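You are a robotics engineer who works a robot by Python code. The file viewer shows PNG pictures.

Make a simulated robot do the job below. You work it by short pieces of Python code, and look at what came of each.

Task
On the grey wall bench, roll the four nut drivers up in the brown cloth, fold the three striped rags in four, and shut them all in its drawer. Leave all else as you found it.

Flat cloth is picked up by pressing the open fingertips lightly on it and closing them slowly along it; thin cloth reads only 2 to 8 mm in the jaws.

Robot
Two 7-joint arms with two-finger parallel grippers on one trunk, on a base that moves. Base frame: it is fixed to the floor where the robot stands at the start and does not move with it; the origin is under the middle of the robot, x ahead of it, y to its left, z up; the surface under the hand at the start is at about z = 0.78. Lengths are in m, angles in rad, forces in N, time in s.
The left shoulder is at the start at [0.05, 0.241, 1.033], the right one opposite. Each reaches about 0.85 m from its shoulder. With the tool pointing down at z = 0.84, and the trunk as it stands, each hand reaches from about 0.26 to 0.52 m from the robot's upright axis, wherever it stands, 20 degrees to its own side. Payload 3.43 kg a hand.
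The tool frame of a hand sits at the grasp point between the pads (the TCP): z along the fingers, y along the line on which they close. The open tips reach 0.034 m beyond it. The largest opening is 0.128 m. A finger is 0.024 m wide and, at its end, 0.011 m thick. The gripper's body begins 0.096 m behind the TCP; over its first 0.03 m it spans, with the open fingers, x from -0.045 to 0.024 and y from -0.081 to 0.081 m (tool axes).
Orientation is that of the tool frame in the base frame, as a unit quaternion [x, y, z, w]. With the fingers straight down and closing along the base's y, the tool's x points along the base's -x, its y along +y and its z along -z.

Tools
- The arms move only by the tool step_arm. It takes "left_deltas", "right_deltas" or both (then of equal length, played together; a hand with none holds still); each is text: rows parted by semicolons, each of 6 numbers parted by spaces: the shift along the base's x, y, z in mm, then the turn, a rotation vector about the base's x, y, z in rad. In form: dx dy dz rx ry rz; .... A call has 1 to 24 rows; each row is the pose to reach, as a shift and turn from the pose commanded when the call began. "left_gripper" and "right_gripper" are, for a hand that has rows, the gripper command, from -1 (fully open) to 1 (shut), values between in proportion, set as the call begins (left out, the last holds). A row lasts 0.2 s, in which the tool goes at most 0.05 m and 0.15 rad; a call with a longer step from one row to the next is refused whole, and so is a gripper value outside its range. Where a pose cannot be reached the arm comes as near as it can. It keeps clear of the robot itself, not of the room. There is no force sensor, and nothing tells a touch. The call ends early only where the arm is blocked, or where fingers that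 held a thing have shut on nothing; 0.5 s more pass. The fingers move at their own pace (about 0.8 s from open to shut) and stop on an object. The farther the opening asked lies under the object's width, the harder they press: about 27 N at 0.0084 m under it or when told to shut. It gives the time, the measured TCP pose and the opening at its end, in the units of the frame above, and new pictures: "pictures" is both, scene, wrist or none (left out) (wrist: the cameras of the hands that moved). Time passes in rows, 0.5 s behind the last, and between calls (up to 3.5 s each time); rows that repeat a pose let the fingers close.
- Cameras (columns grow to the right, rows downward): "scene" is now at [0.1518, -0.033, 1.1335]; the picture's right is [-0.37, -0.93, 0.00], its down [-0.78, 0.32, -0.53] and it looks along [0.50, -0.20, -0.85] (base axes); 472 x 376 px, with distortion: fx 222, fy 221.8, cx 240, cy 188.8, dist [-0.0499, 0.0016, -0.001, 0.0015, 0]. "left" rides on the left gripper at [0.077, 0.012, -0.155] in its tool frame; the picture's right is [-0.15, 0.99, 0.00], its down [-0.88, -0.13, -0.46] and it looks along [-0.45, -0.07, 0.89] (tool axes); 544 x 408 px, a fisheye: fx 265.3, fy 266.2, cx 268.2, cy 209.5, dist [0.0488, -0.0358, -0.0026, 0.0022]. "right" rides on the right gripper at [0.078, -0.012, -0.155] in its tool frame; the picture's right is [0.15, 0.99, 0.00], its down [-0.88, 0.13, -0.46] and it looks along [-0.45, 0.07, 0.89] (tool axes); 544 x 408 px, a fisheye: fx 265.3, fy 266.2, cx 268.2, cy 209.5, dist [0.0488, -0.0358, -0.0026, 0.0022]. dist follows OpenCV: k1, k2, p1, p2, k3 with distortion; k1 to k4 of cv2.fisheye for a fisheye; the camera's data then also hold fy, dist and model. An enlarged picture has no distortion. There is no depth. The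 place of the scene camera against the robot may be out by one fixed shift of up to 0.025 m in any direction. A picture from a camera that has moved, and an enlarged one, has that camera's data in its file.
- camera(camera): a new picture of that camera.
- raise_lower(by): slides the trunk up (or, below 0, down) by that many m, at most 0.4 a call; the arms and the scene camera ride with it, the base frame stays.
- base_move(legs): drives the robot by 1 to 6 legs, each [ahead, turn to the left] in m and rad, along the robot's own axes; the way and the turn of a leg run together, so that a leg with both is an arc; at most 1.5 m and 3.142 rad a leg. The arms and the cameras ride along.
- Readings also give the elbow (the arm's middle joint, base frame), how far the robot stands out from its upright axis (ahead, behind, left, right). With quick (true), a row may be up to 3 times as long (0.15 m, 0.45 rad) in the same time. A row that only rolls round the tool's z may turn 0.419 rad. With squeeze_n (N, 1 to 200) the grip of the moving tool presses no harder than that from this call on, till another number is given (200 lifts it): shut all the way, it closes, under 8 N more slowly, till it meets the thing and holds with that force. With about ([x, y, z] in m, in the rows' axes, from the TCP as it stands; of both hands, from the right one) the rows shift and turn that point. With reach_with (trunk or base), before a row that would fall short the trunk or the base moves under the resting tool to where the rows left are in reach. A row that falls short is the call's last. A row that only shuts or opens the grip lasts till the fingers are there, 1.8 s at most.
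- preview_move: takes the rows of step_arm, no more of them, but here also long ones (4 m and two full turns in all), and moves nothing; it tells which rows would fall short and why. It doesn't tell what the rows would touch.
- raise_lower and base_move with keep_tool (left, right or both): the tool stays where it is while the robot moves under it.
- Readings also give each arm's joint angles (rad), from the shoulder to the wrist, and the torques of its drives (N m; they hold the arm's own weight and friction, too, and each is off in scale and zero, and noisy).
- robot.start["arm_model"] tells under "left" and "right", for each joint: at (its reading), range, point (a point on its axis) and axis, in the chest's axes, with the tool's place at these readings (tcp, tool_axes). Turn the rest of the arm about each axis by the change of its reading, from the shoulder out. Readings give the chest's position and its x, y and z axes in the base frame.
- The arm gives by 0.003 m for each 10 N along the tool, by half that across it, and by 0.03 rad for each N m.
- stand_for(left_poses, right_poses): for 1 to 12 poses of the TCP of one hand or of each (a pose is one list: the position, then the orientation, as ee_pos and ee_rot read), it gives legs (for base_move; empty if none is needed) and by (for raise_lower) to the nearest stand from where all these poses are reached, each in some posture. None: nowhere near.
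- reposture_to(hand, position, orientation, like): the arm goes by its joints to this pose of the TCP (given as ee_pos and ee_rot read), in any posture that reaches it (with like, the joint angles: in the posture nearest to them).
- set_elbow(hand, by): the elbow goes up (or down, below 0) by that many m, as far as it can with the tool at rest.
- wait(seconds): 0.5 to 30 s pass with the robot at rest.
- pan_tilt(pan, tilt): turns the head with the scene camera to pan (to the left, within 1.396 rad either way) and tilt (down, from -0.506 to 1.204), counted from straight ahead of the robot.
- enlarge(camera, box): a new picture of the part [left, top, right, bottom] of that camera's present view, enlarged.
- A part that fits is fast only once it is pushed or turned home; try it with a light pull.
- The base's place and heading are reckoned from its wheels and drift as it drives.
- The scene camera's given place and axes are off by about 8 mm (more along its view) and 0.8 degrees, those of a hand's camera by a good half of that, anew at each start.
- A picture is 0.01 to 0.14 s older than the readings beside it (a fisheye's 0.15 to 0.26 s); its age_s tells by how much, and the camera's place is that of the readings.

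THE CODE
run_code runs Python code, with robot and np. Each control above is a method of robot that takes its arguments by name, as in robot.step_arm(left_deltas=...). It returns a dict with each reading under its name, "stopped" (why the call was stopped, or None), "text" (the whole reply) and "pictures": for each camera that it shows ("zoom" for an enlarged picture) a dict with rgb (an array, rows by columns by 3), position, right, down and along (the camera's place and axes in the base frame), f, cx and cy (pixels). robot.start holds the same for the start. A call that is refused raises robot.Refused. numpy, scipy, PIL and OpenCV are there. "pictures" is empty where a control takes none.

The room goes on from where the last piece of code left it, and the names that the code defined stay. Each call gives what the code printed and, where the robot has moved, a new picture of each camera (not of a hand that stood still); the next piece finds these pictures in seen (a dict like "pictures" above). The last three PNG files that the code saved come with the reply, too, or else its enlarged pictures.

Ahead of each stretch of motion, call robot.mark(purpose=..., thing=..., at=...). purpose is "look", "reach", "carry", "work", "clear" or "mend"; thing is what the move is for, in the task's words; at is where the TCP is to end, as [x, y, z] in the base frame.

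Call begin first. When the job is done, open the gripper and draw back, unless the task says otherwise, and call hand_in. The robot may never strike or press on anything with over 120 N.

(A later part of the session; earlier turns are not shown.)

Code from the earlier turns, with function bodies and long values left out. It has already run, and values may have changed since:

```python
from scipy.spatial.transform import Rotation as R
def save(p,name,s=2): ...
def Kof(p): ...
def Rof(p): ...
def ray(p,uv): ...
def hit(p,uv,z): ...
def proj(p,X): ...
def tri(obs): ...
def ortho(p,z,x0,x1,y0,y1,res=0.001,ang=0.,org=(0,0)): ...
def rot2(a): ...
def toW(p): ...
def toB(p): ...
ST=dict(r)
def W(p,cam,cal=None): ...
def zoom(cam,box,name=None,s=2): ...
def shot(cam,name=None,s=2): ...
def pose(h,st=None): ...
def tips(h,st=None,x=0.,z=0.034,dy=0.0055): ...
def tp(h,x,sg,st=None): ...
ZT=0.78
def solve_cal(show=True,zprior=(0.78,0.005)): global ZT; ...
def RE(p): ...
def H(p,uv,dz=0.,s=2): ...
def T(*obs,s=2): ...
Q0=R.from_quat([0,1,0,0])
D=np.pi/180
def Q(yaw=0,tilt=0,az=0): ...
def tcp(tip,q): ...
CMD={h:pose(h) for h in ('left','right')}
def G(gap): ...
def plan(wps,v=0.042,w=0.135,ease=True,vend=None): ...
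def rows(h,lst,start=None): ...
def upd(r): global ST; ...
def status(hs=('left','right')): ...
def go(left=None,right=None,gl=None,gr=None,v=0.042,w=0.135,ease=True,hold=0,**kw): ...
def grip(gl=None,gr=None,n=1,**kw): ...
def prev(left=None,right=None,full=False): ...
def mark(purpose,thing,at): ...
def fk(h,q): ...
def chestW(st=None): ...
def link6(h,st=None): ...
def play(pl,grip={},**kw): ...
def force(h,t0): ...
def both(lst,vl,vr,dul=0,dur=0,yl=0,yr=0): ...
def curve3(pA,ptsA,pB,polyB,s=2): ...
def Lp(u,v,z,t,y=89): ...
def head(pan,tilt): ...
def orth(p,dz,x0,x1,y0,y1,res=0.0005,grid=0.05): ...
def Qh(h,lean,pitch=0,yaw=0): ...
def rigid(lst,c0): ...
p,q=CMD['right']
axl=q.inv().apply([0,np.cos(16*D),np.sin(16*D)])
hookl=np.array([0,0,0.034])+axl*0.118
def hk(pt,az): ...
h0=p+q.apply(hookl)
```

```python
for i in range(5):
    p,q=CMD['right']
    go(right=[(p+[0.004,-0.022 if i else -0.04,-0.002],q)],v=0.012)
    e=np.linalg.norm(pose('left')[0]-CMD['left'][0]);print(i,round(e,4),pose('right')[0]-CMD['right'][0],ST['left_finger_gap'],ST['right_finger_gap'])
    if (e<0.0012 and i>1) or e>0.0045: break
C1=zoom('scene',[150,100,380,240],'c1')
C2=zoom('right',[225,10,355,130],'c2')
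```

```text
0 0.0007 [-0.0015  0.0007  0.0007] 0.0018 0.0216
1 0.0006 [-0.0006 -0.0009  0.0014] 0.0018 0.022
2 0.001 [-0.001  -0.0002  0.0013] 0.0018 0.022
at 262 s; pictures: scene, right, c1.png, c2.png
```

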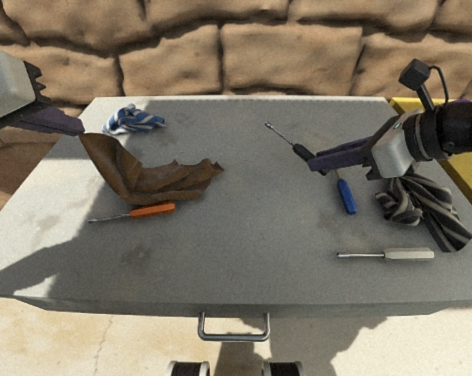

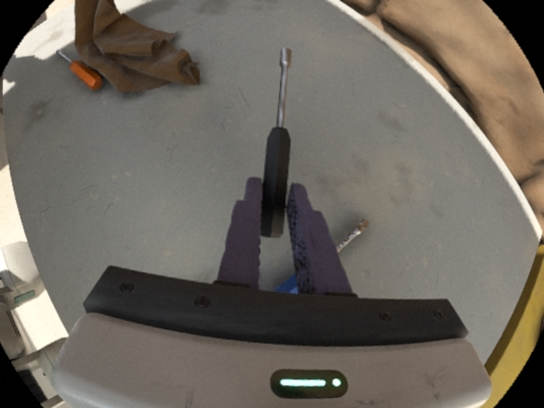

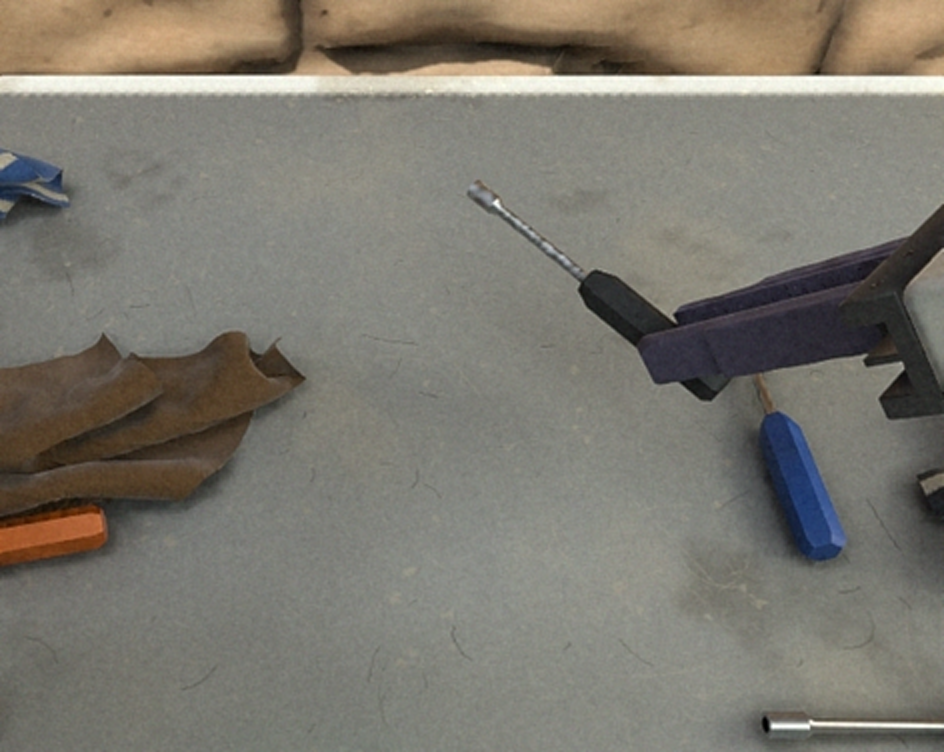

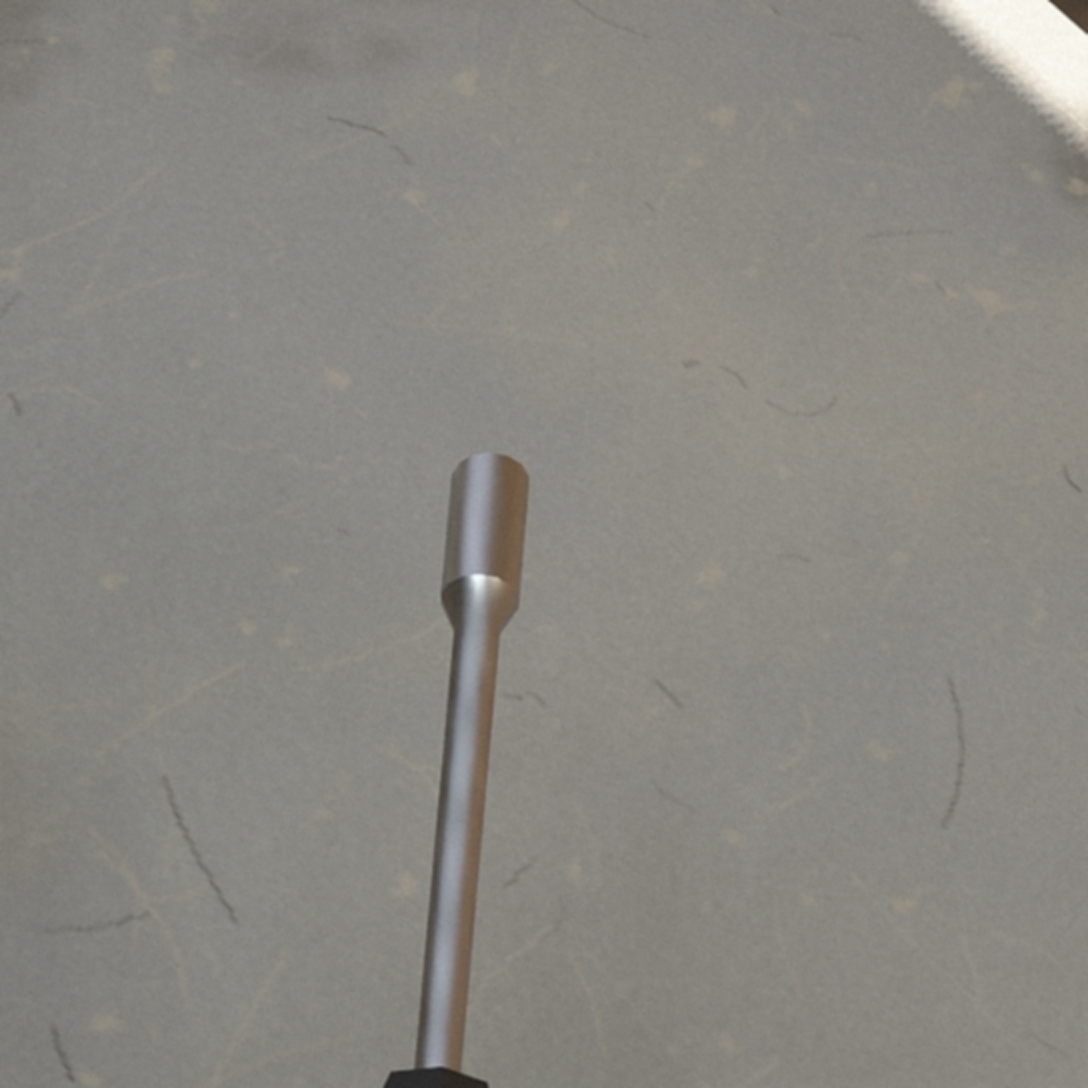

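```python
tipb=T((C2,(491,462)),(C1,(474,186)));print(tipb)
p,q=CMD['right'];gp=p+q.apply([0,0,0.034])+[0,0,0.002];ax=tipb[0]-gp;print(np.linalg.norm(ax));ax/=np.linalg.norm(ax);el=np.degrees(np.arcsin(ax[2]));print(ax,el)
qp=Q(-110,45-el,70); pp=tcp([0.615,-0.335,ZT+0.0125],qp)
Ls=[Lp(0.52,0.22,0.30,55,20),Lp(0.52,0.12,0.43,65,15),Lp(0.52,0.10,0.45,70,10)]
Rs=[(p+[0.04,-0.05,0.0],q),(pp+[0,0,0.04],qp),(pp,qp)]
prev(left=Ls,right=Rs)
mark('mend','lay the black nut driver aside',pp)
go(left=Ls,right=Rs,v=[0.035,0.035,0.015])
status()
grip(gr=0.04)
q=Q(-110,45,70)
go(right=[(pp+[-0.01,-0.01,0.05],qp),(tcp([0.50,-0.22,ZT+0.15],q),q)])
S=head(0.05,0.5)
C1=zoom('scene',[90,60,330,340],'c1')
C2=zoom('right',[100,0,440,240],'c2')
```

```text
(array([ 0.5996, -0.0692,  0.8809]), [0.0008664545851361941, 0.0008664545851360962])
0.1338575842116847
[0.656  0.7099 0.2563] 14.852965403260562
every row is in reach
left pos [0.4878 0.1    1.2403] err mm [-0.3 -0.   0.1] rot err 0.004 gap 0.0018 q [2.464, 0.546, -1.531, 1.895, -1.878, 1.539, -1.618]
right pos [ 0.6083 -0.3515  0.8216] err mm [-0.8 -0.5  1.1] rot err 0.005 gap 0.0216 q [1.709, 0.848, -1.888, 0.927, -0.864, 1.271, -1.271]
t 265.2 chest z 1.0321
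at 270 s; pictures: scene, right, left, c1.png, c2.png
```

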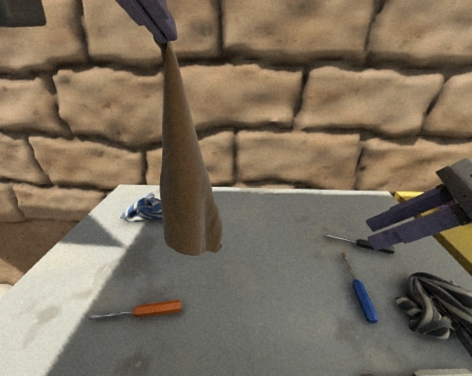

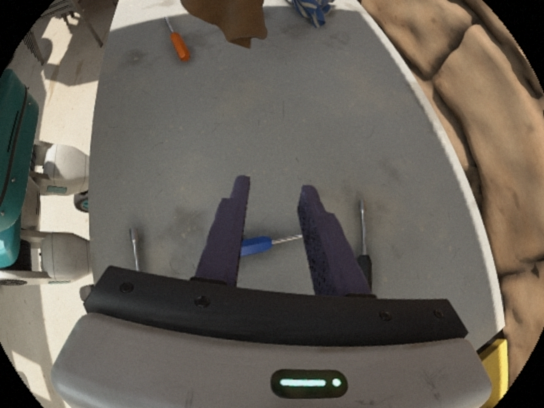

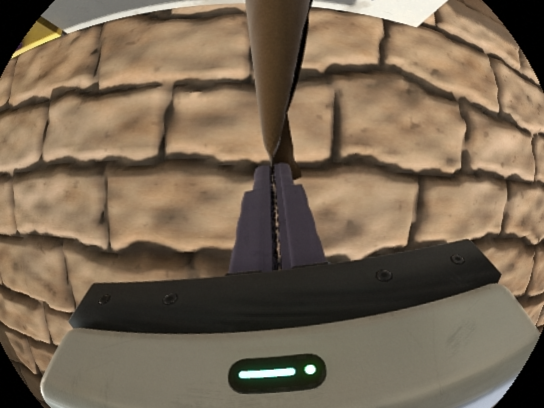

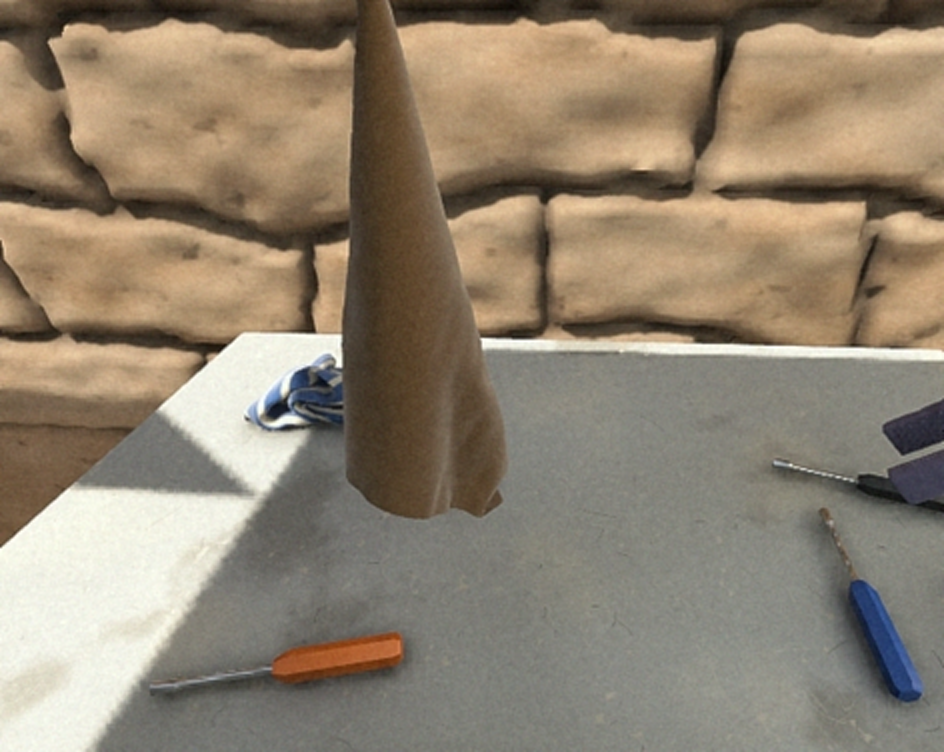

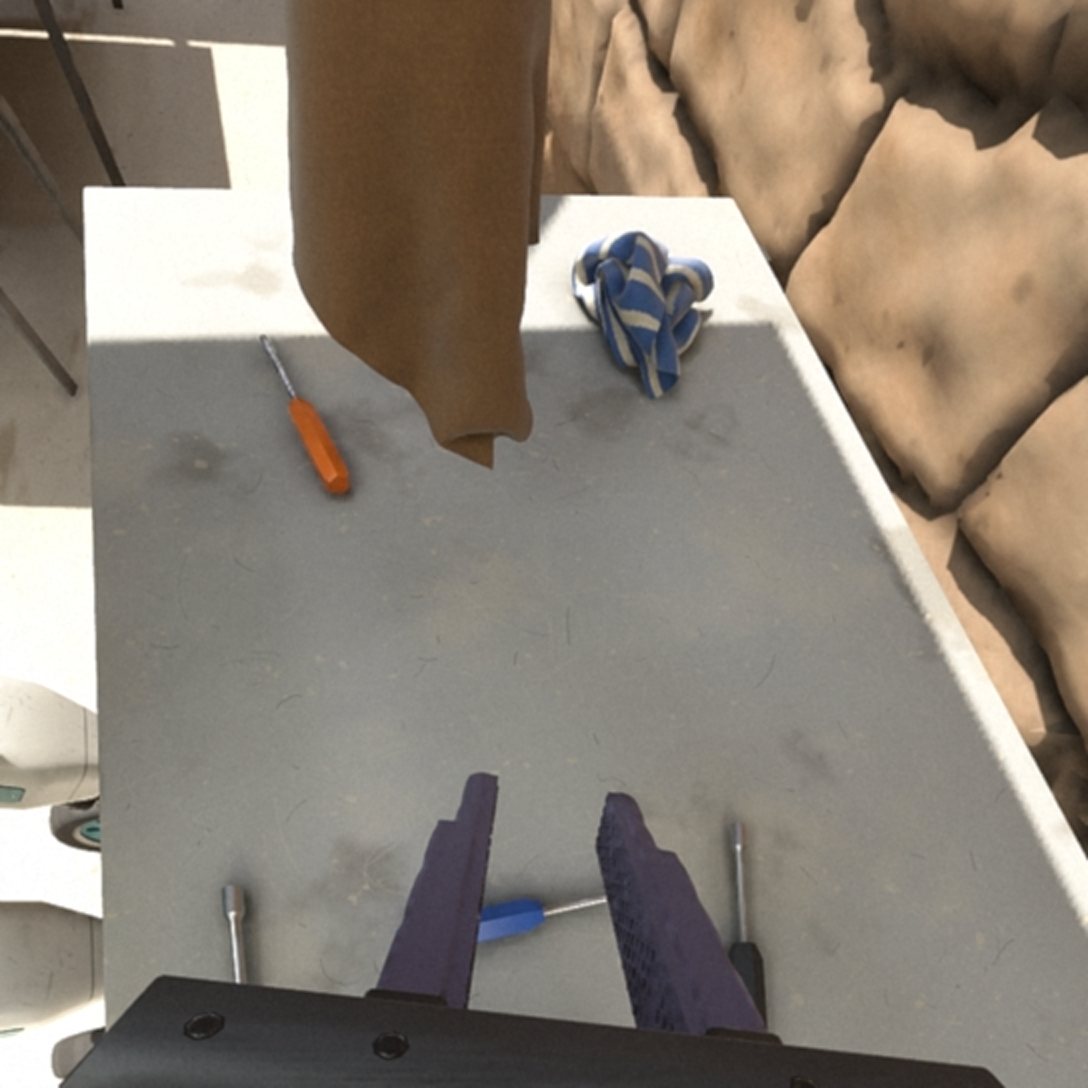

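```python
def Lq(u,v,z,yaw,t,az): q=Q(yaw,t,az); return (tcp([u,v,ZT+z],q),q)
q0=CMD['left'][1]
def Lrot(u,v,z,a): q=R.from_euler('z',a*D)*q0; return (tcp([u,v,ZT+z],q),q)
Ls=[Lrot(0.50,0.10,0.45,-45),Lrot(0.46,0.10,0.45,-95)]
Rs=[Lq(0.48,-0.17,0.16,-95,65,85),Lq(0.46,-0.13,0.17,-90,80,90)]
prev(left=Ls,right=Rs)
mark('mend','second corner of the brown cloth',Rs[-1][0])
go(left=Ls,right=Rs,w=0.11,hold=2)
status()
C1=zoom('scene',[90,60,330,300],'c1')
C2=zoom('right',[150,0,400,220],'c2')
```

```text
left hand would fall short: row 2 (row 2: joint 7 at its end (1 is at the shoulder); short by 0.01 m and 0.489 rad; another posture of the arm reaches the last pose; with reach_with the robot looks for a place from which the rows are in reach)
NOTE ['left hand out of reach, approached as far as the arm can: row 13 (row 13: joint 7 at its end (1 is at the shoulder); short by 0.002 m and 0.122 rad)']
left pos [0.4715 0.1288 1.2397] err mm [ 8.7 -3.  -0.5] rot err 0.490 gap 0.0018 q [1.477, 0.419, -0.134, 1.616, -1.574, 1.745, -3.009]
right pos [ 0.4669 -0.178   0.9548] err mm [  6.9 -14.5   0.3] rot err 0.120 gap 0.0396 q [1.681, 1.194, -1.744, 1.662, -0.255, 1.072, -1.491]
t 274.1 chest z 1.0324
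at 275 s; pictures: scene, right, left, c1.png, c2.png
```

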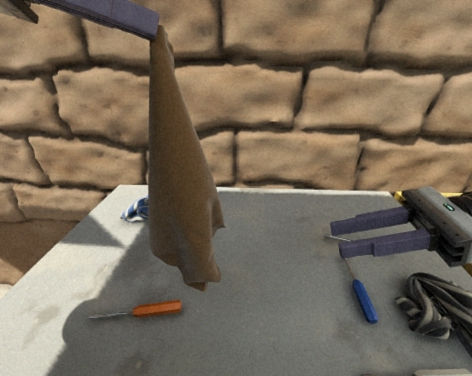

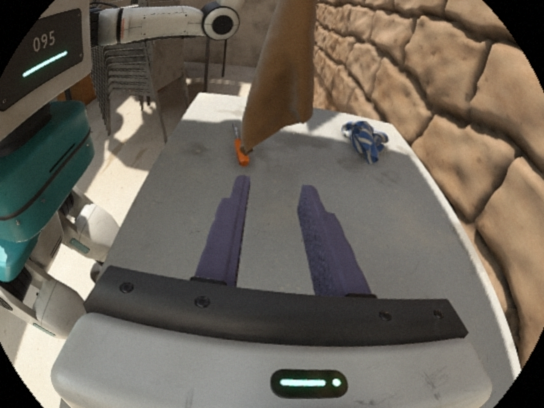

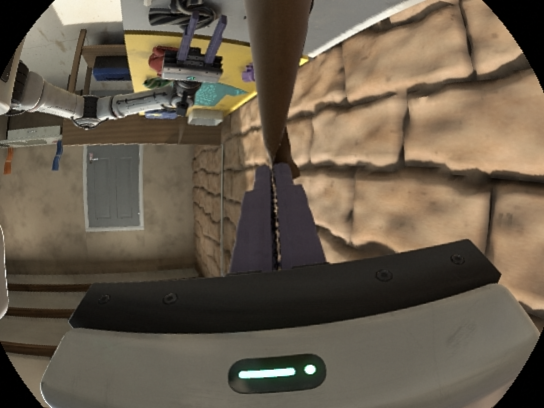

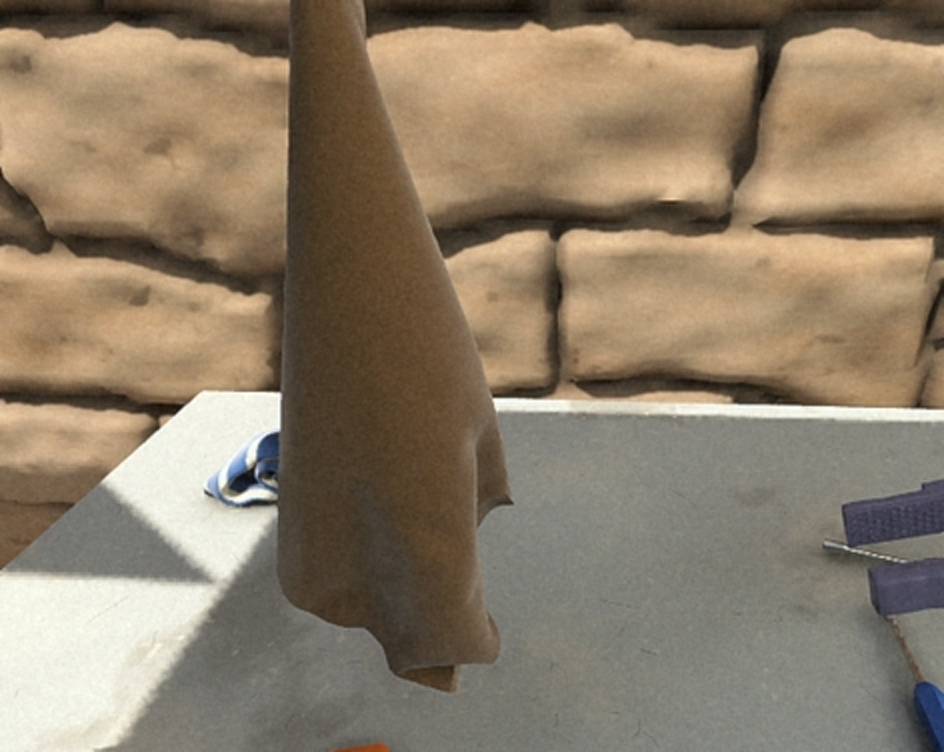

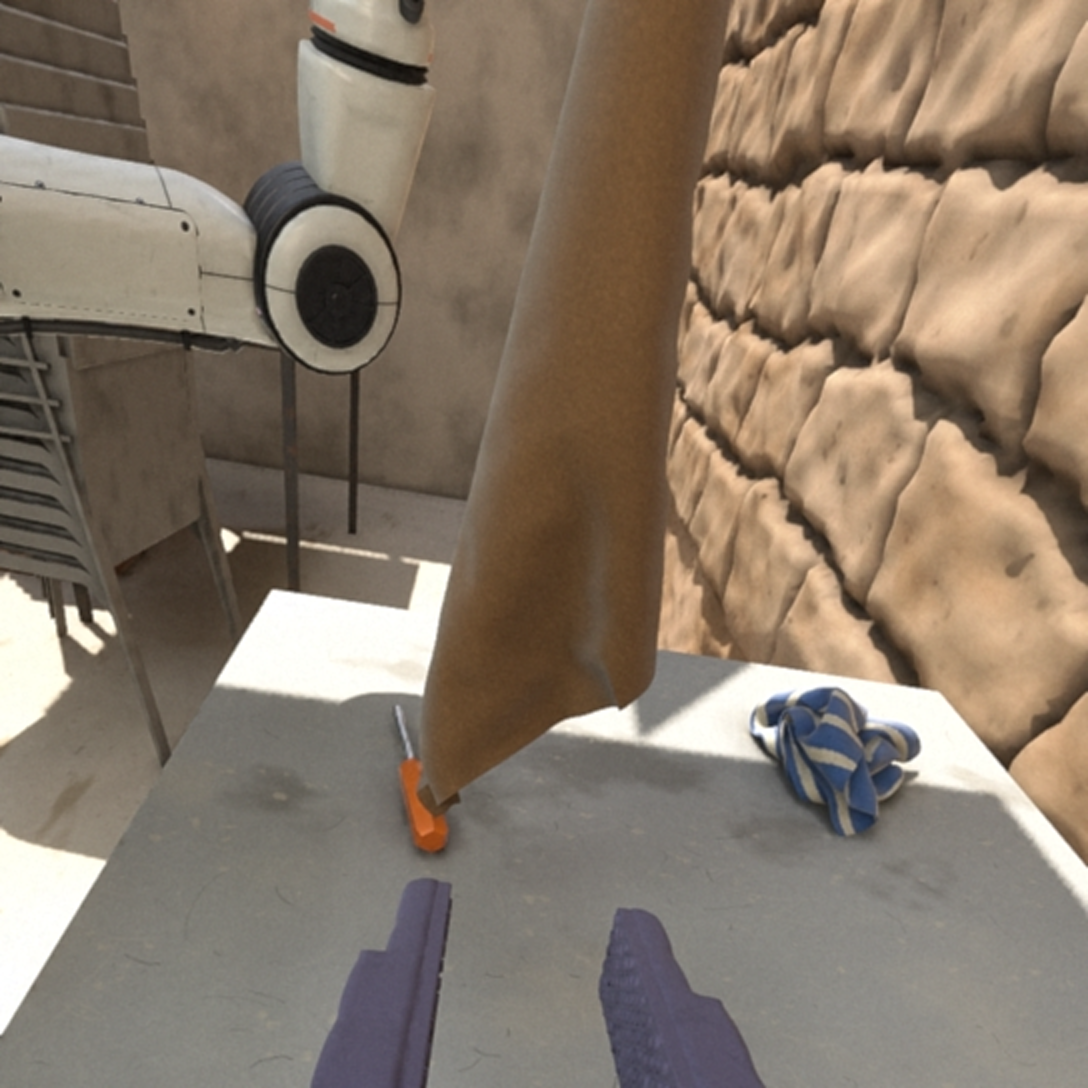

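```python
for h in CMD: CMD[h]=pose(h)
def check(pl):
    hs=list(pl);N=len(pl[hs[0]]);idx=np.unique(np.round(np.linspace(0,N-1,min(N,24))).astype(int))
    r=robot.preview_move(**{h+'_deltas':rows(h,[pl[h][i] for i in idx]) for h in hs})
    return r['text']
def go(left=None,right=None,gl=None,gr=None,v=0.042,w=0.135,ease=True,hold=0,dry=False,**kw):
    wps={h:x for h,x in(('left',left),('right',right)) if x is not None}
    pl=plan(wps,v,w,ease)
    t=check(pl)
    if dry: print(len(pl[list(pl)[0]]),'rows:',t);return
    if 'every row is in reach' not in t: print(t);raise RuntimeError('not in reach, nothing moved')
    for h in pl: pl[h]+= [pl[h][-1]]*hold
    return play(pl,{h:g for h,g in(('left',gl),('right',gr)) if g is not None},**kw)
Ls=[Lq(0.47,0.10,0.44,20,55,-35),Lq(0.47,0.08,0.42,90,48,-20),Lq(0.47,0.07,0.41,160,45,-15)]
Rs=[Lq(0.46,-0.13,0.17,-90,80,90)]*3
mark('mend','second corner of the brown cloth',Ls[-1][0])
go(left=Ls,right=Rs,hold=2)
status()
C1=zoom('scene',[90,60,330,320],'c1')
C2=zoom('right',[150,0,400,220],'c2')
```

```text
left pos [0.4466 0.0762 1.2127] err mm [-0.2 -0.   0.1] rot err 0.007 gap 0.0018 q [2.26, 0.485, -1.194, 1.682, -1.539, 1.747, 0.92]
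right pos [ 0.4596 -0.1636  0.9543] err mm [-0.4 -0.1 -0.2] rot err 0.001 gap 0.0396 q [1.587, 1.178, -1.709, 1.665, -0.136, 1.07, -1.618]
t 281.8 chest z 1.0327
at 283 s; pictures: scene, right, left, c1.png, c2.png
```

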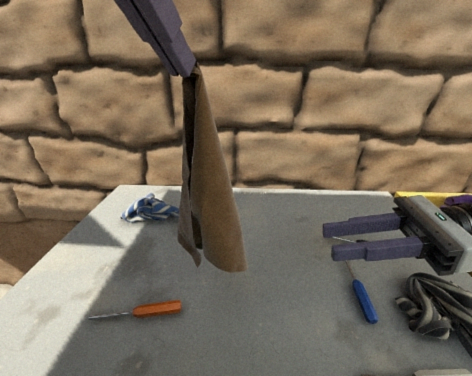

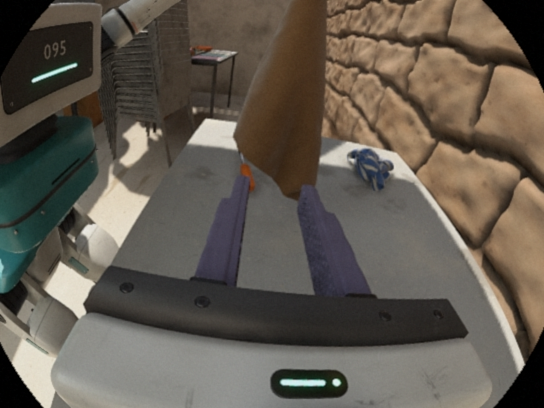

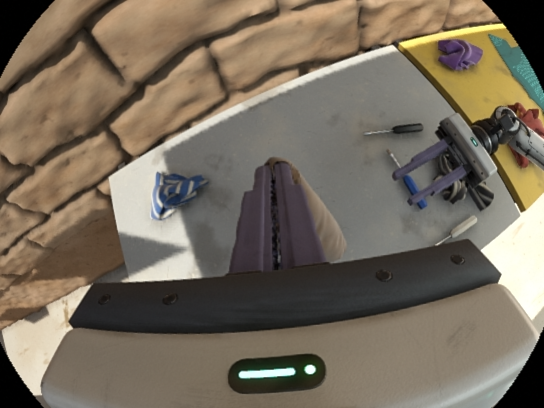

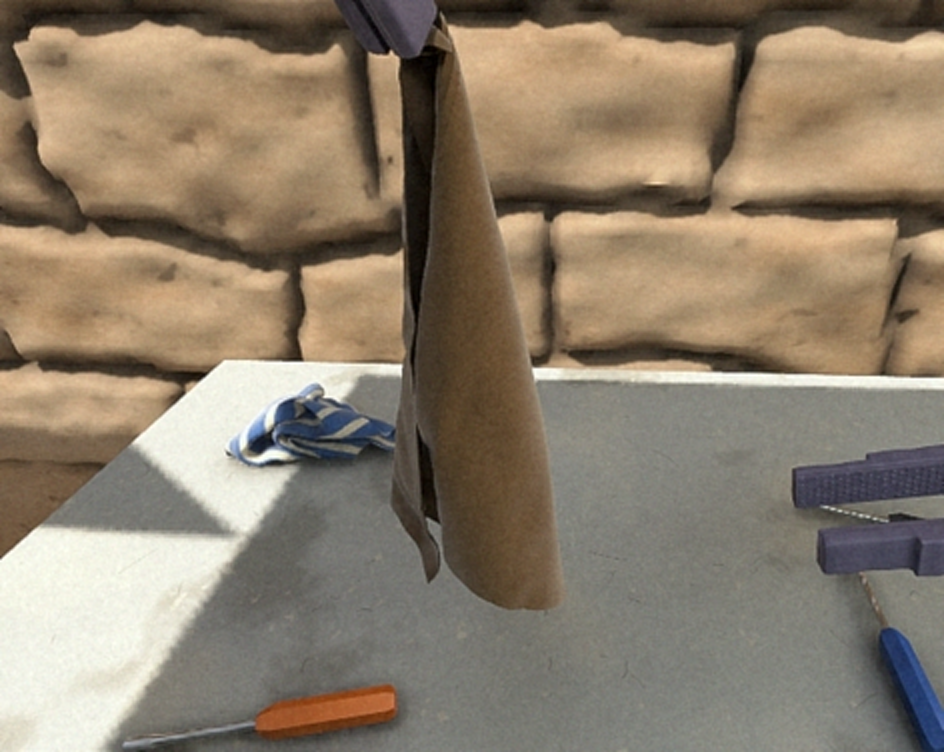

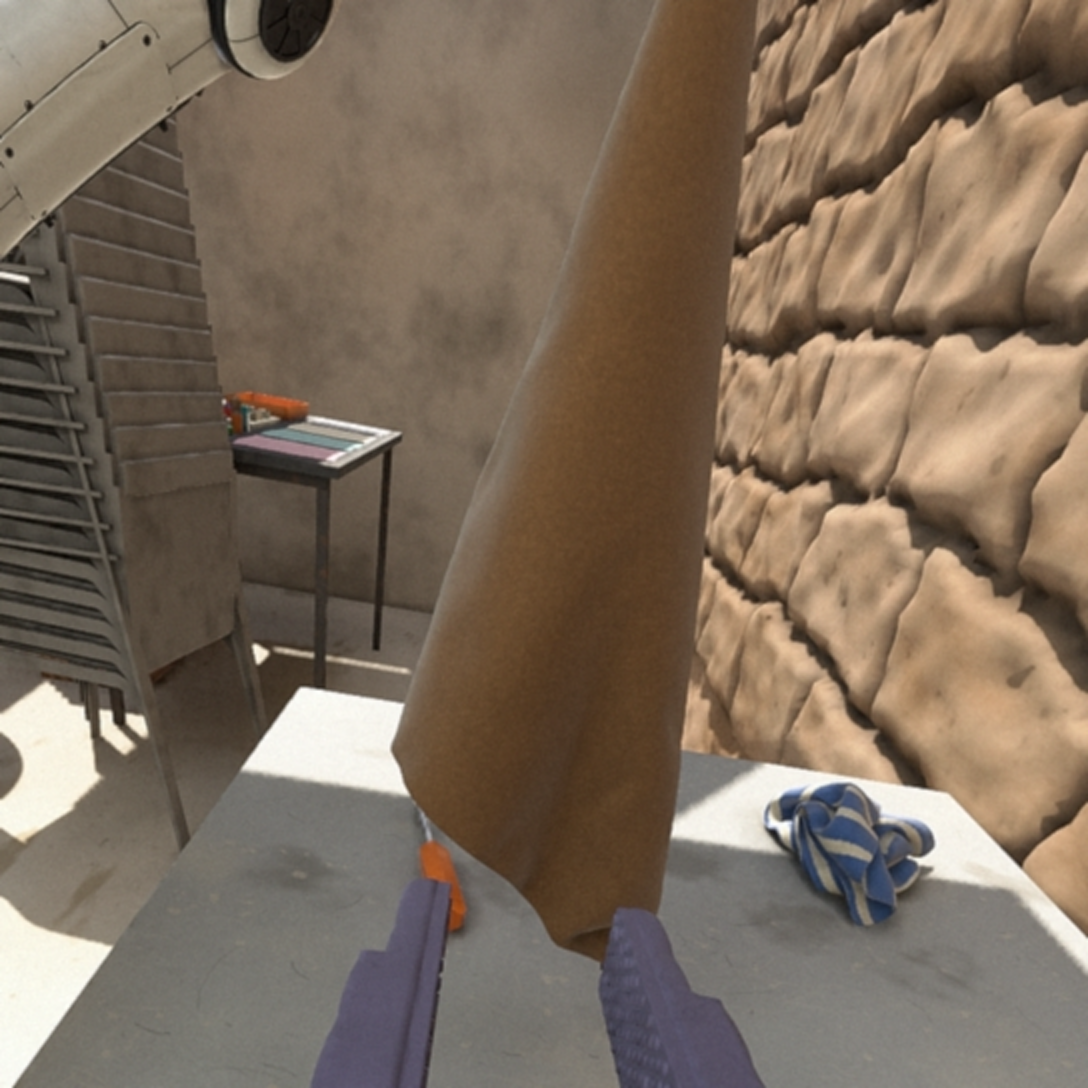

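```python
C3=zoom('scene',[160,180,260,285],'c3')
C4=zoom('scene',[160,50,240,140],'c4')
C5=zoom('right',[175,30,255,80],'c5',1)
```

```text
at 283 s; pictures: c3.png, c4.png, c5.png
```

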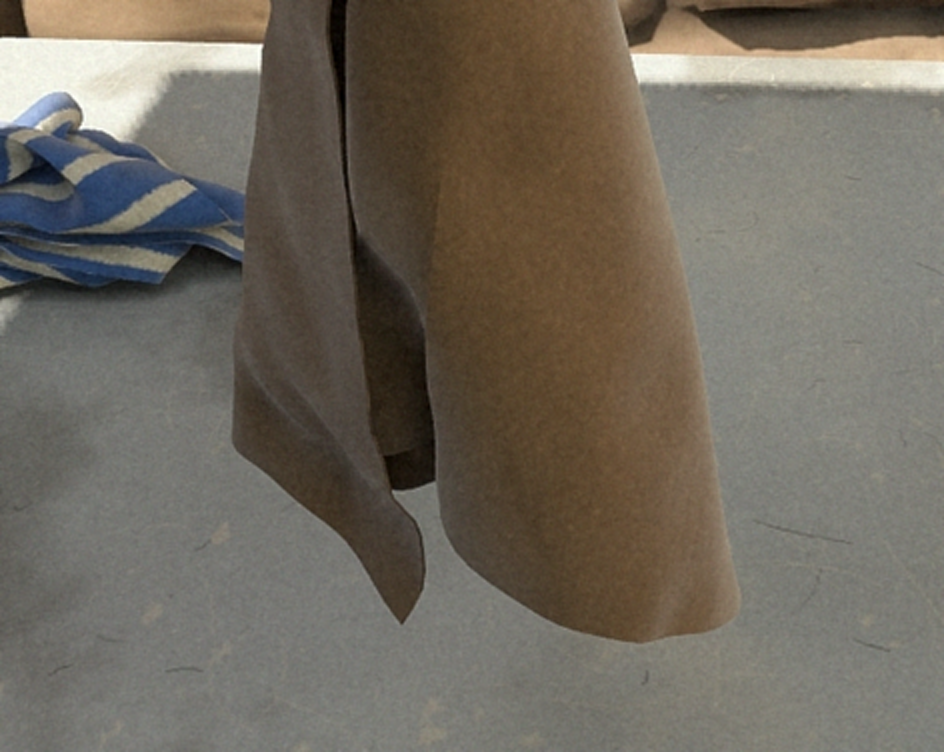

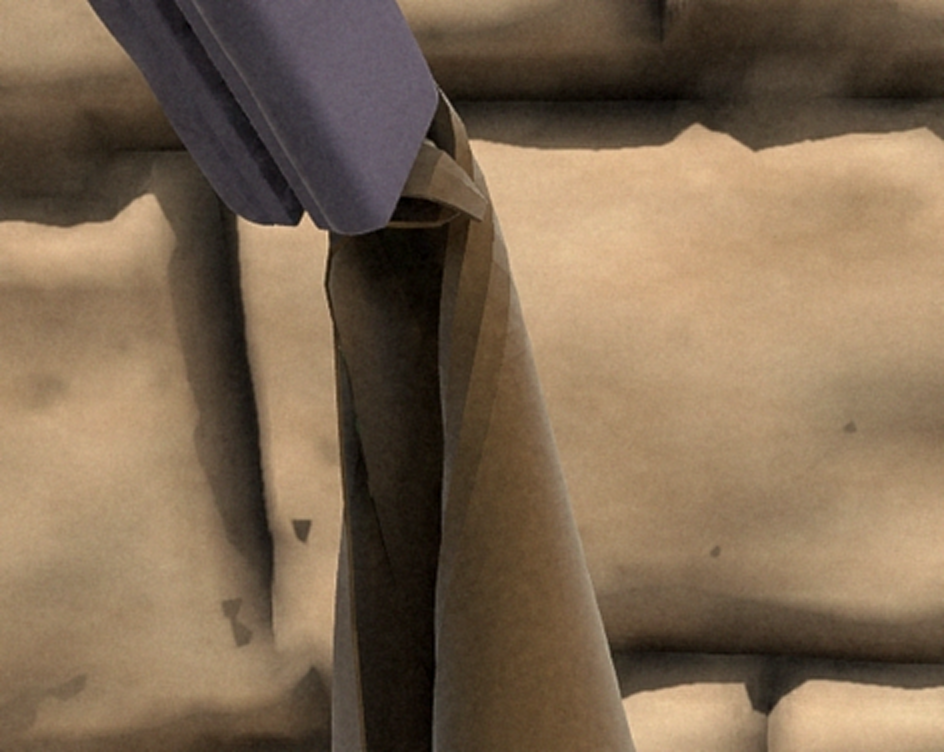

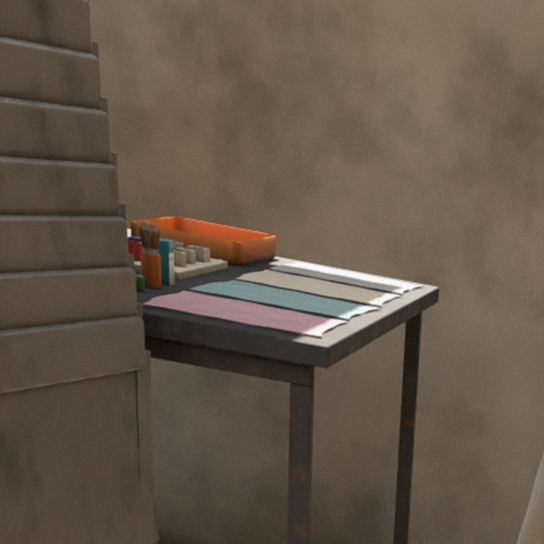

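```python
go(left=[Lq(0.47,0.07,0.42,235,45,-15)],hold=2)
status(['left'])
C1=zoom('scene',[140,150,280,300],'c1')
C2=zoom('right',[190,60,350,220],'c2')
```

```text
left pos [0.4463 0.0764 1.2233] err mm [-0.5  0.2  0.7] rot err 0.007 gap 0.0018 q [2.3, 0.476, -1.222, 1.634, -1.51, 1.742, 2.204]
t 286.1 chest z 1.0325
at 287 s; pictures: scene, left, c1.png, c2.png
```

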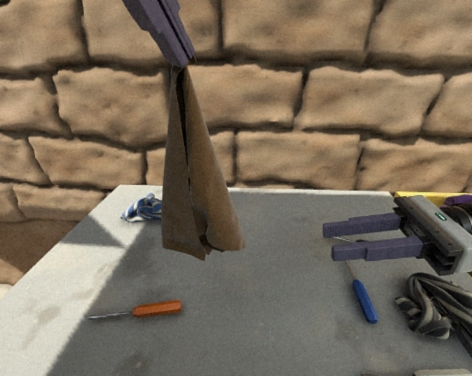

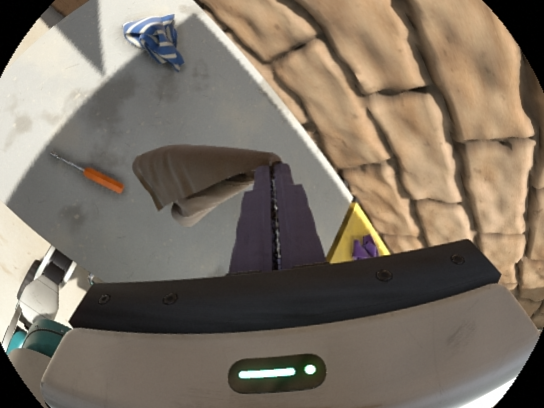

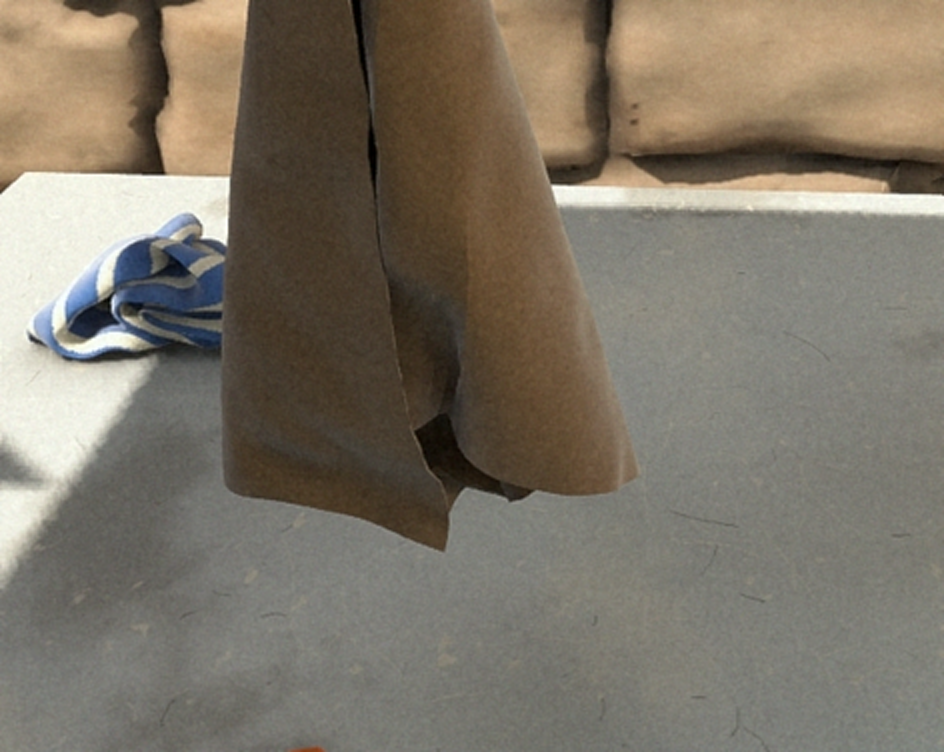

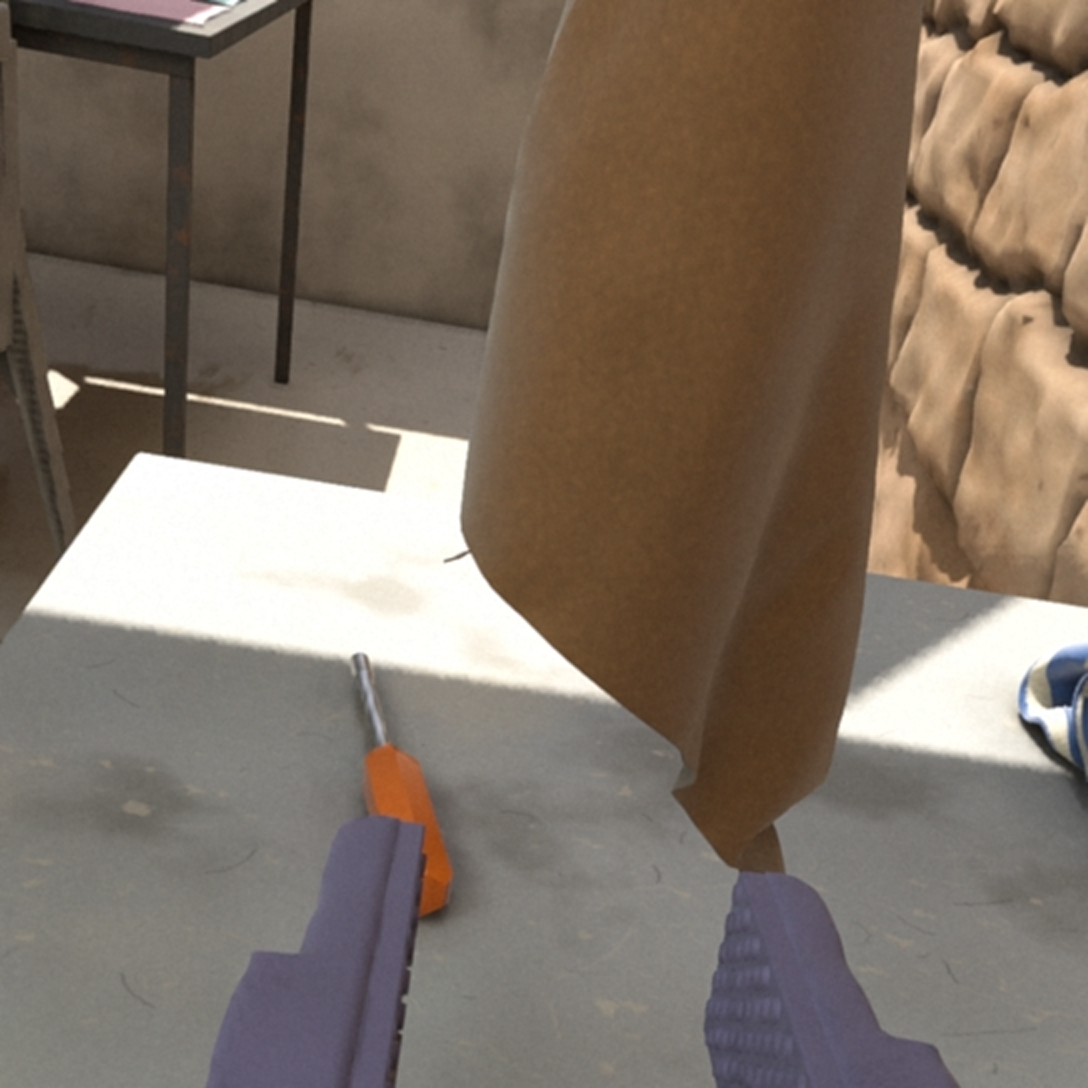

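```python
status()
```

```text
left pos [0.4463 0.0764 1.2233] err mm [-0.5  0.2  0.7] rot err 0.007 gap 0.0018 q [2.3, 0.476, -1.222, 1.634, -1.51, 1.742, 2.204]
right pos [ 0.4596 -0.1636  0.9544] err mm [-0.4 -0.1 -0.1] rot err 0.001 gap 0.0396 q [1.587, 1.178, -1.709, 1.665, -0.136, 1.07, -1.618]
t 286.1 chest z 1.0325
at 287 s; pictures: none, as the robot has not moved
```

```python
S=shot('scene','s.png'); Rr=shot('right','r.png'); Ll=shot('left','l.png')
print(T((C1,(445,550)),(C2,(444,561))))
print(Q0.as_matrix())
```

```text
(array([0.4362, 0.0625, 0.9225]), [0.0003110397464838411, 0.0003110397464836724])
[[-1.  0.  0.]
 [ 0.  1.  0.]
 [ 0.  0. -1.]]
at 288 s; pictures: s.png.png, r.png.png, l.png.png
```

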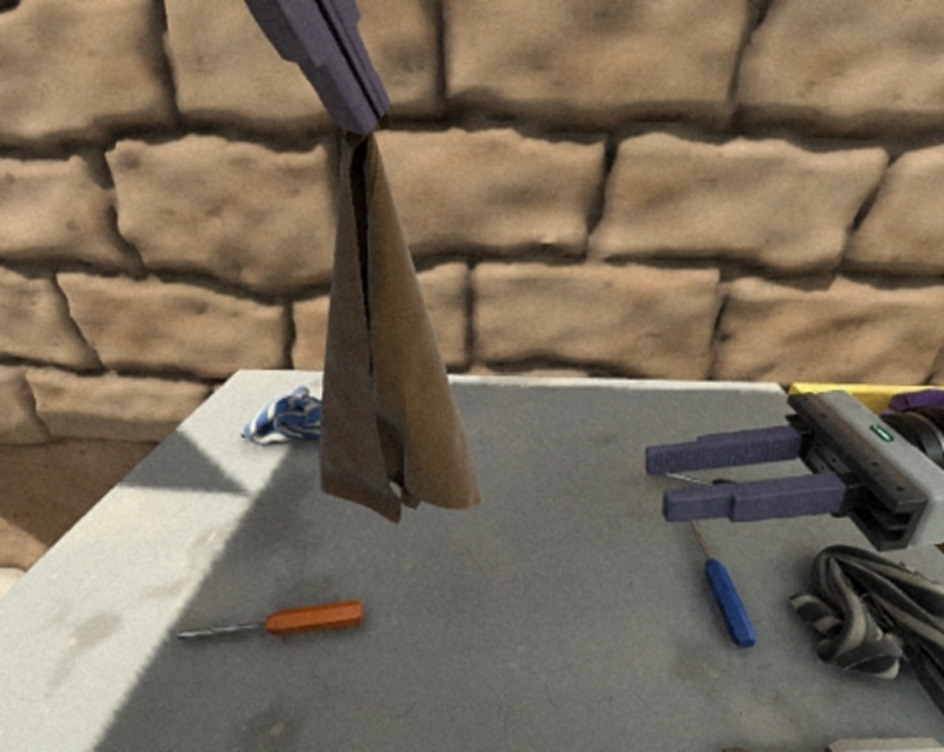

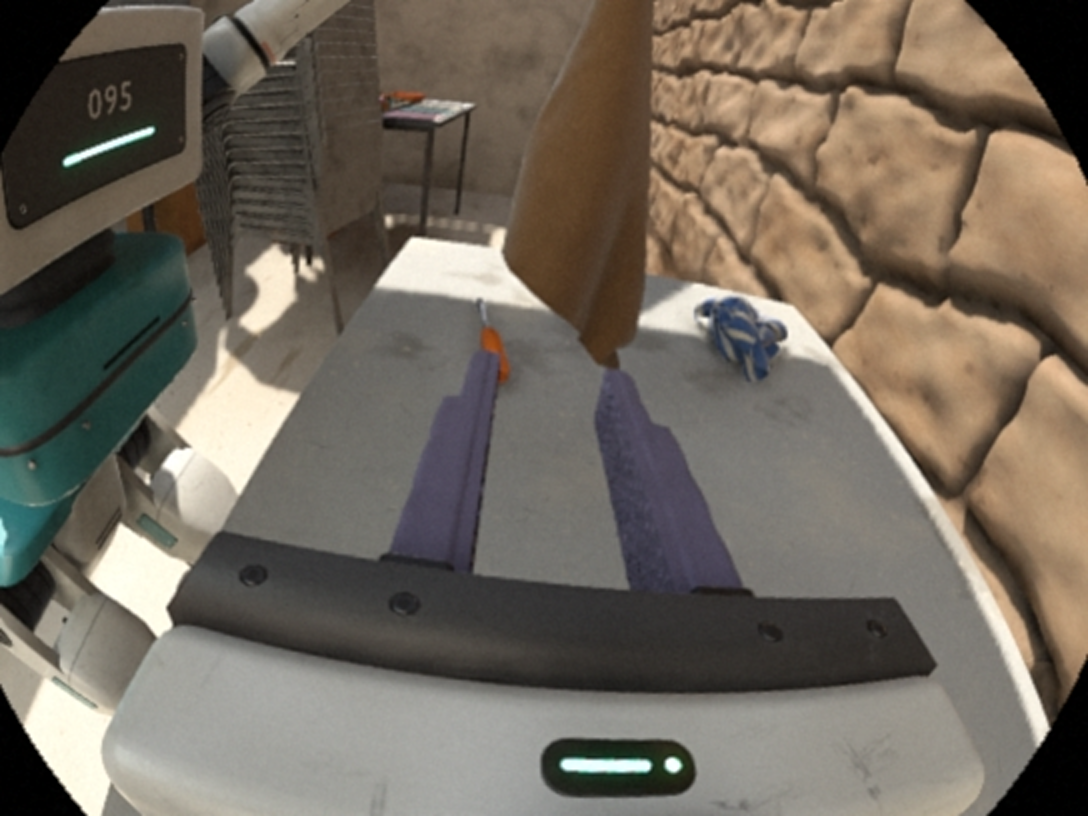

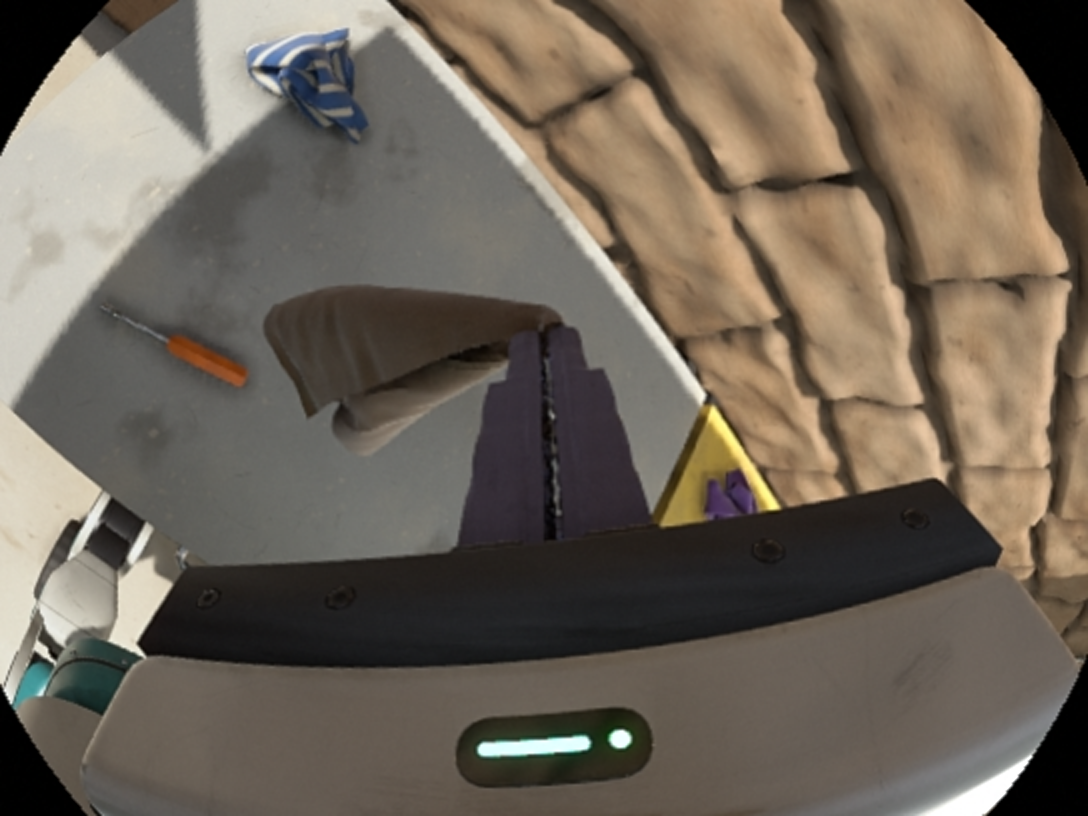

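```python
Z1=zoom('scene',[150,190,250,270],'z1'); Z2=zoom('left',[120,130,240,240],'z2'); Z3=zoom('right',[230,80,350,200],'z3')
print(T((S,(397,521)),(Ll,(308,417))))
print(Z1['rgb'].shape,Z2['rgb'].shape,Z3['rgb'].shape)
```

```text
(array([0.4335, 0.0715, 0.9259]), [0.0015817797220458857, 0.0015817797220459549])
(376, 472, 3) (544, 544, 3) (544, 544, 3)
at 288 s; pictures: z1.png, z2.png, z3.png
```

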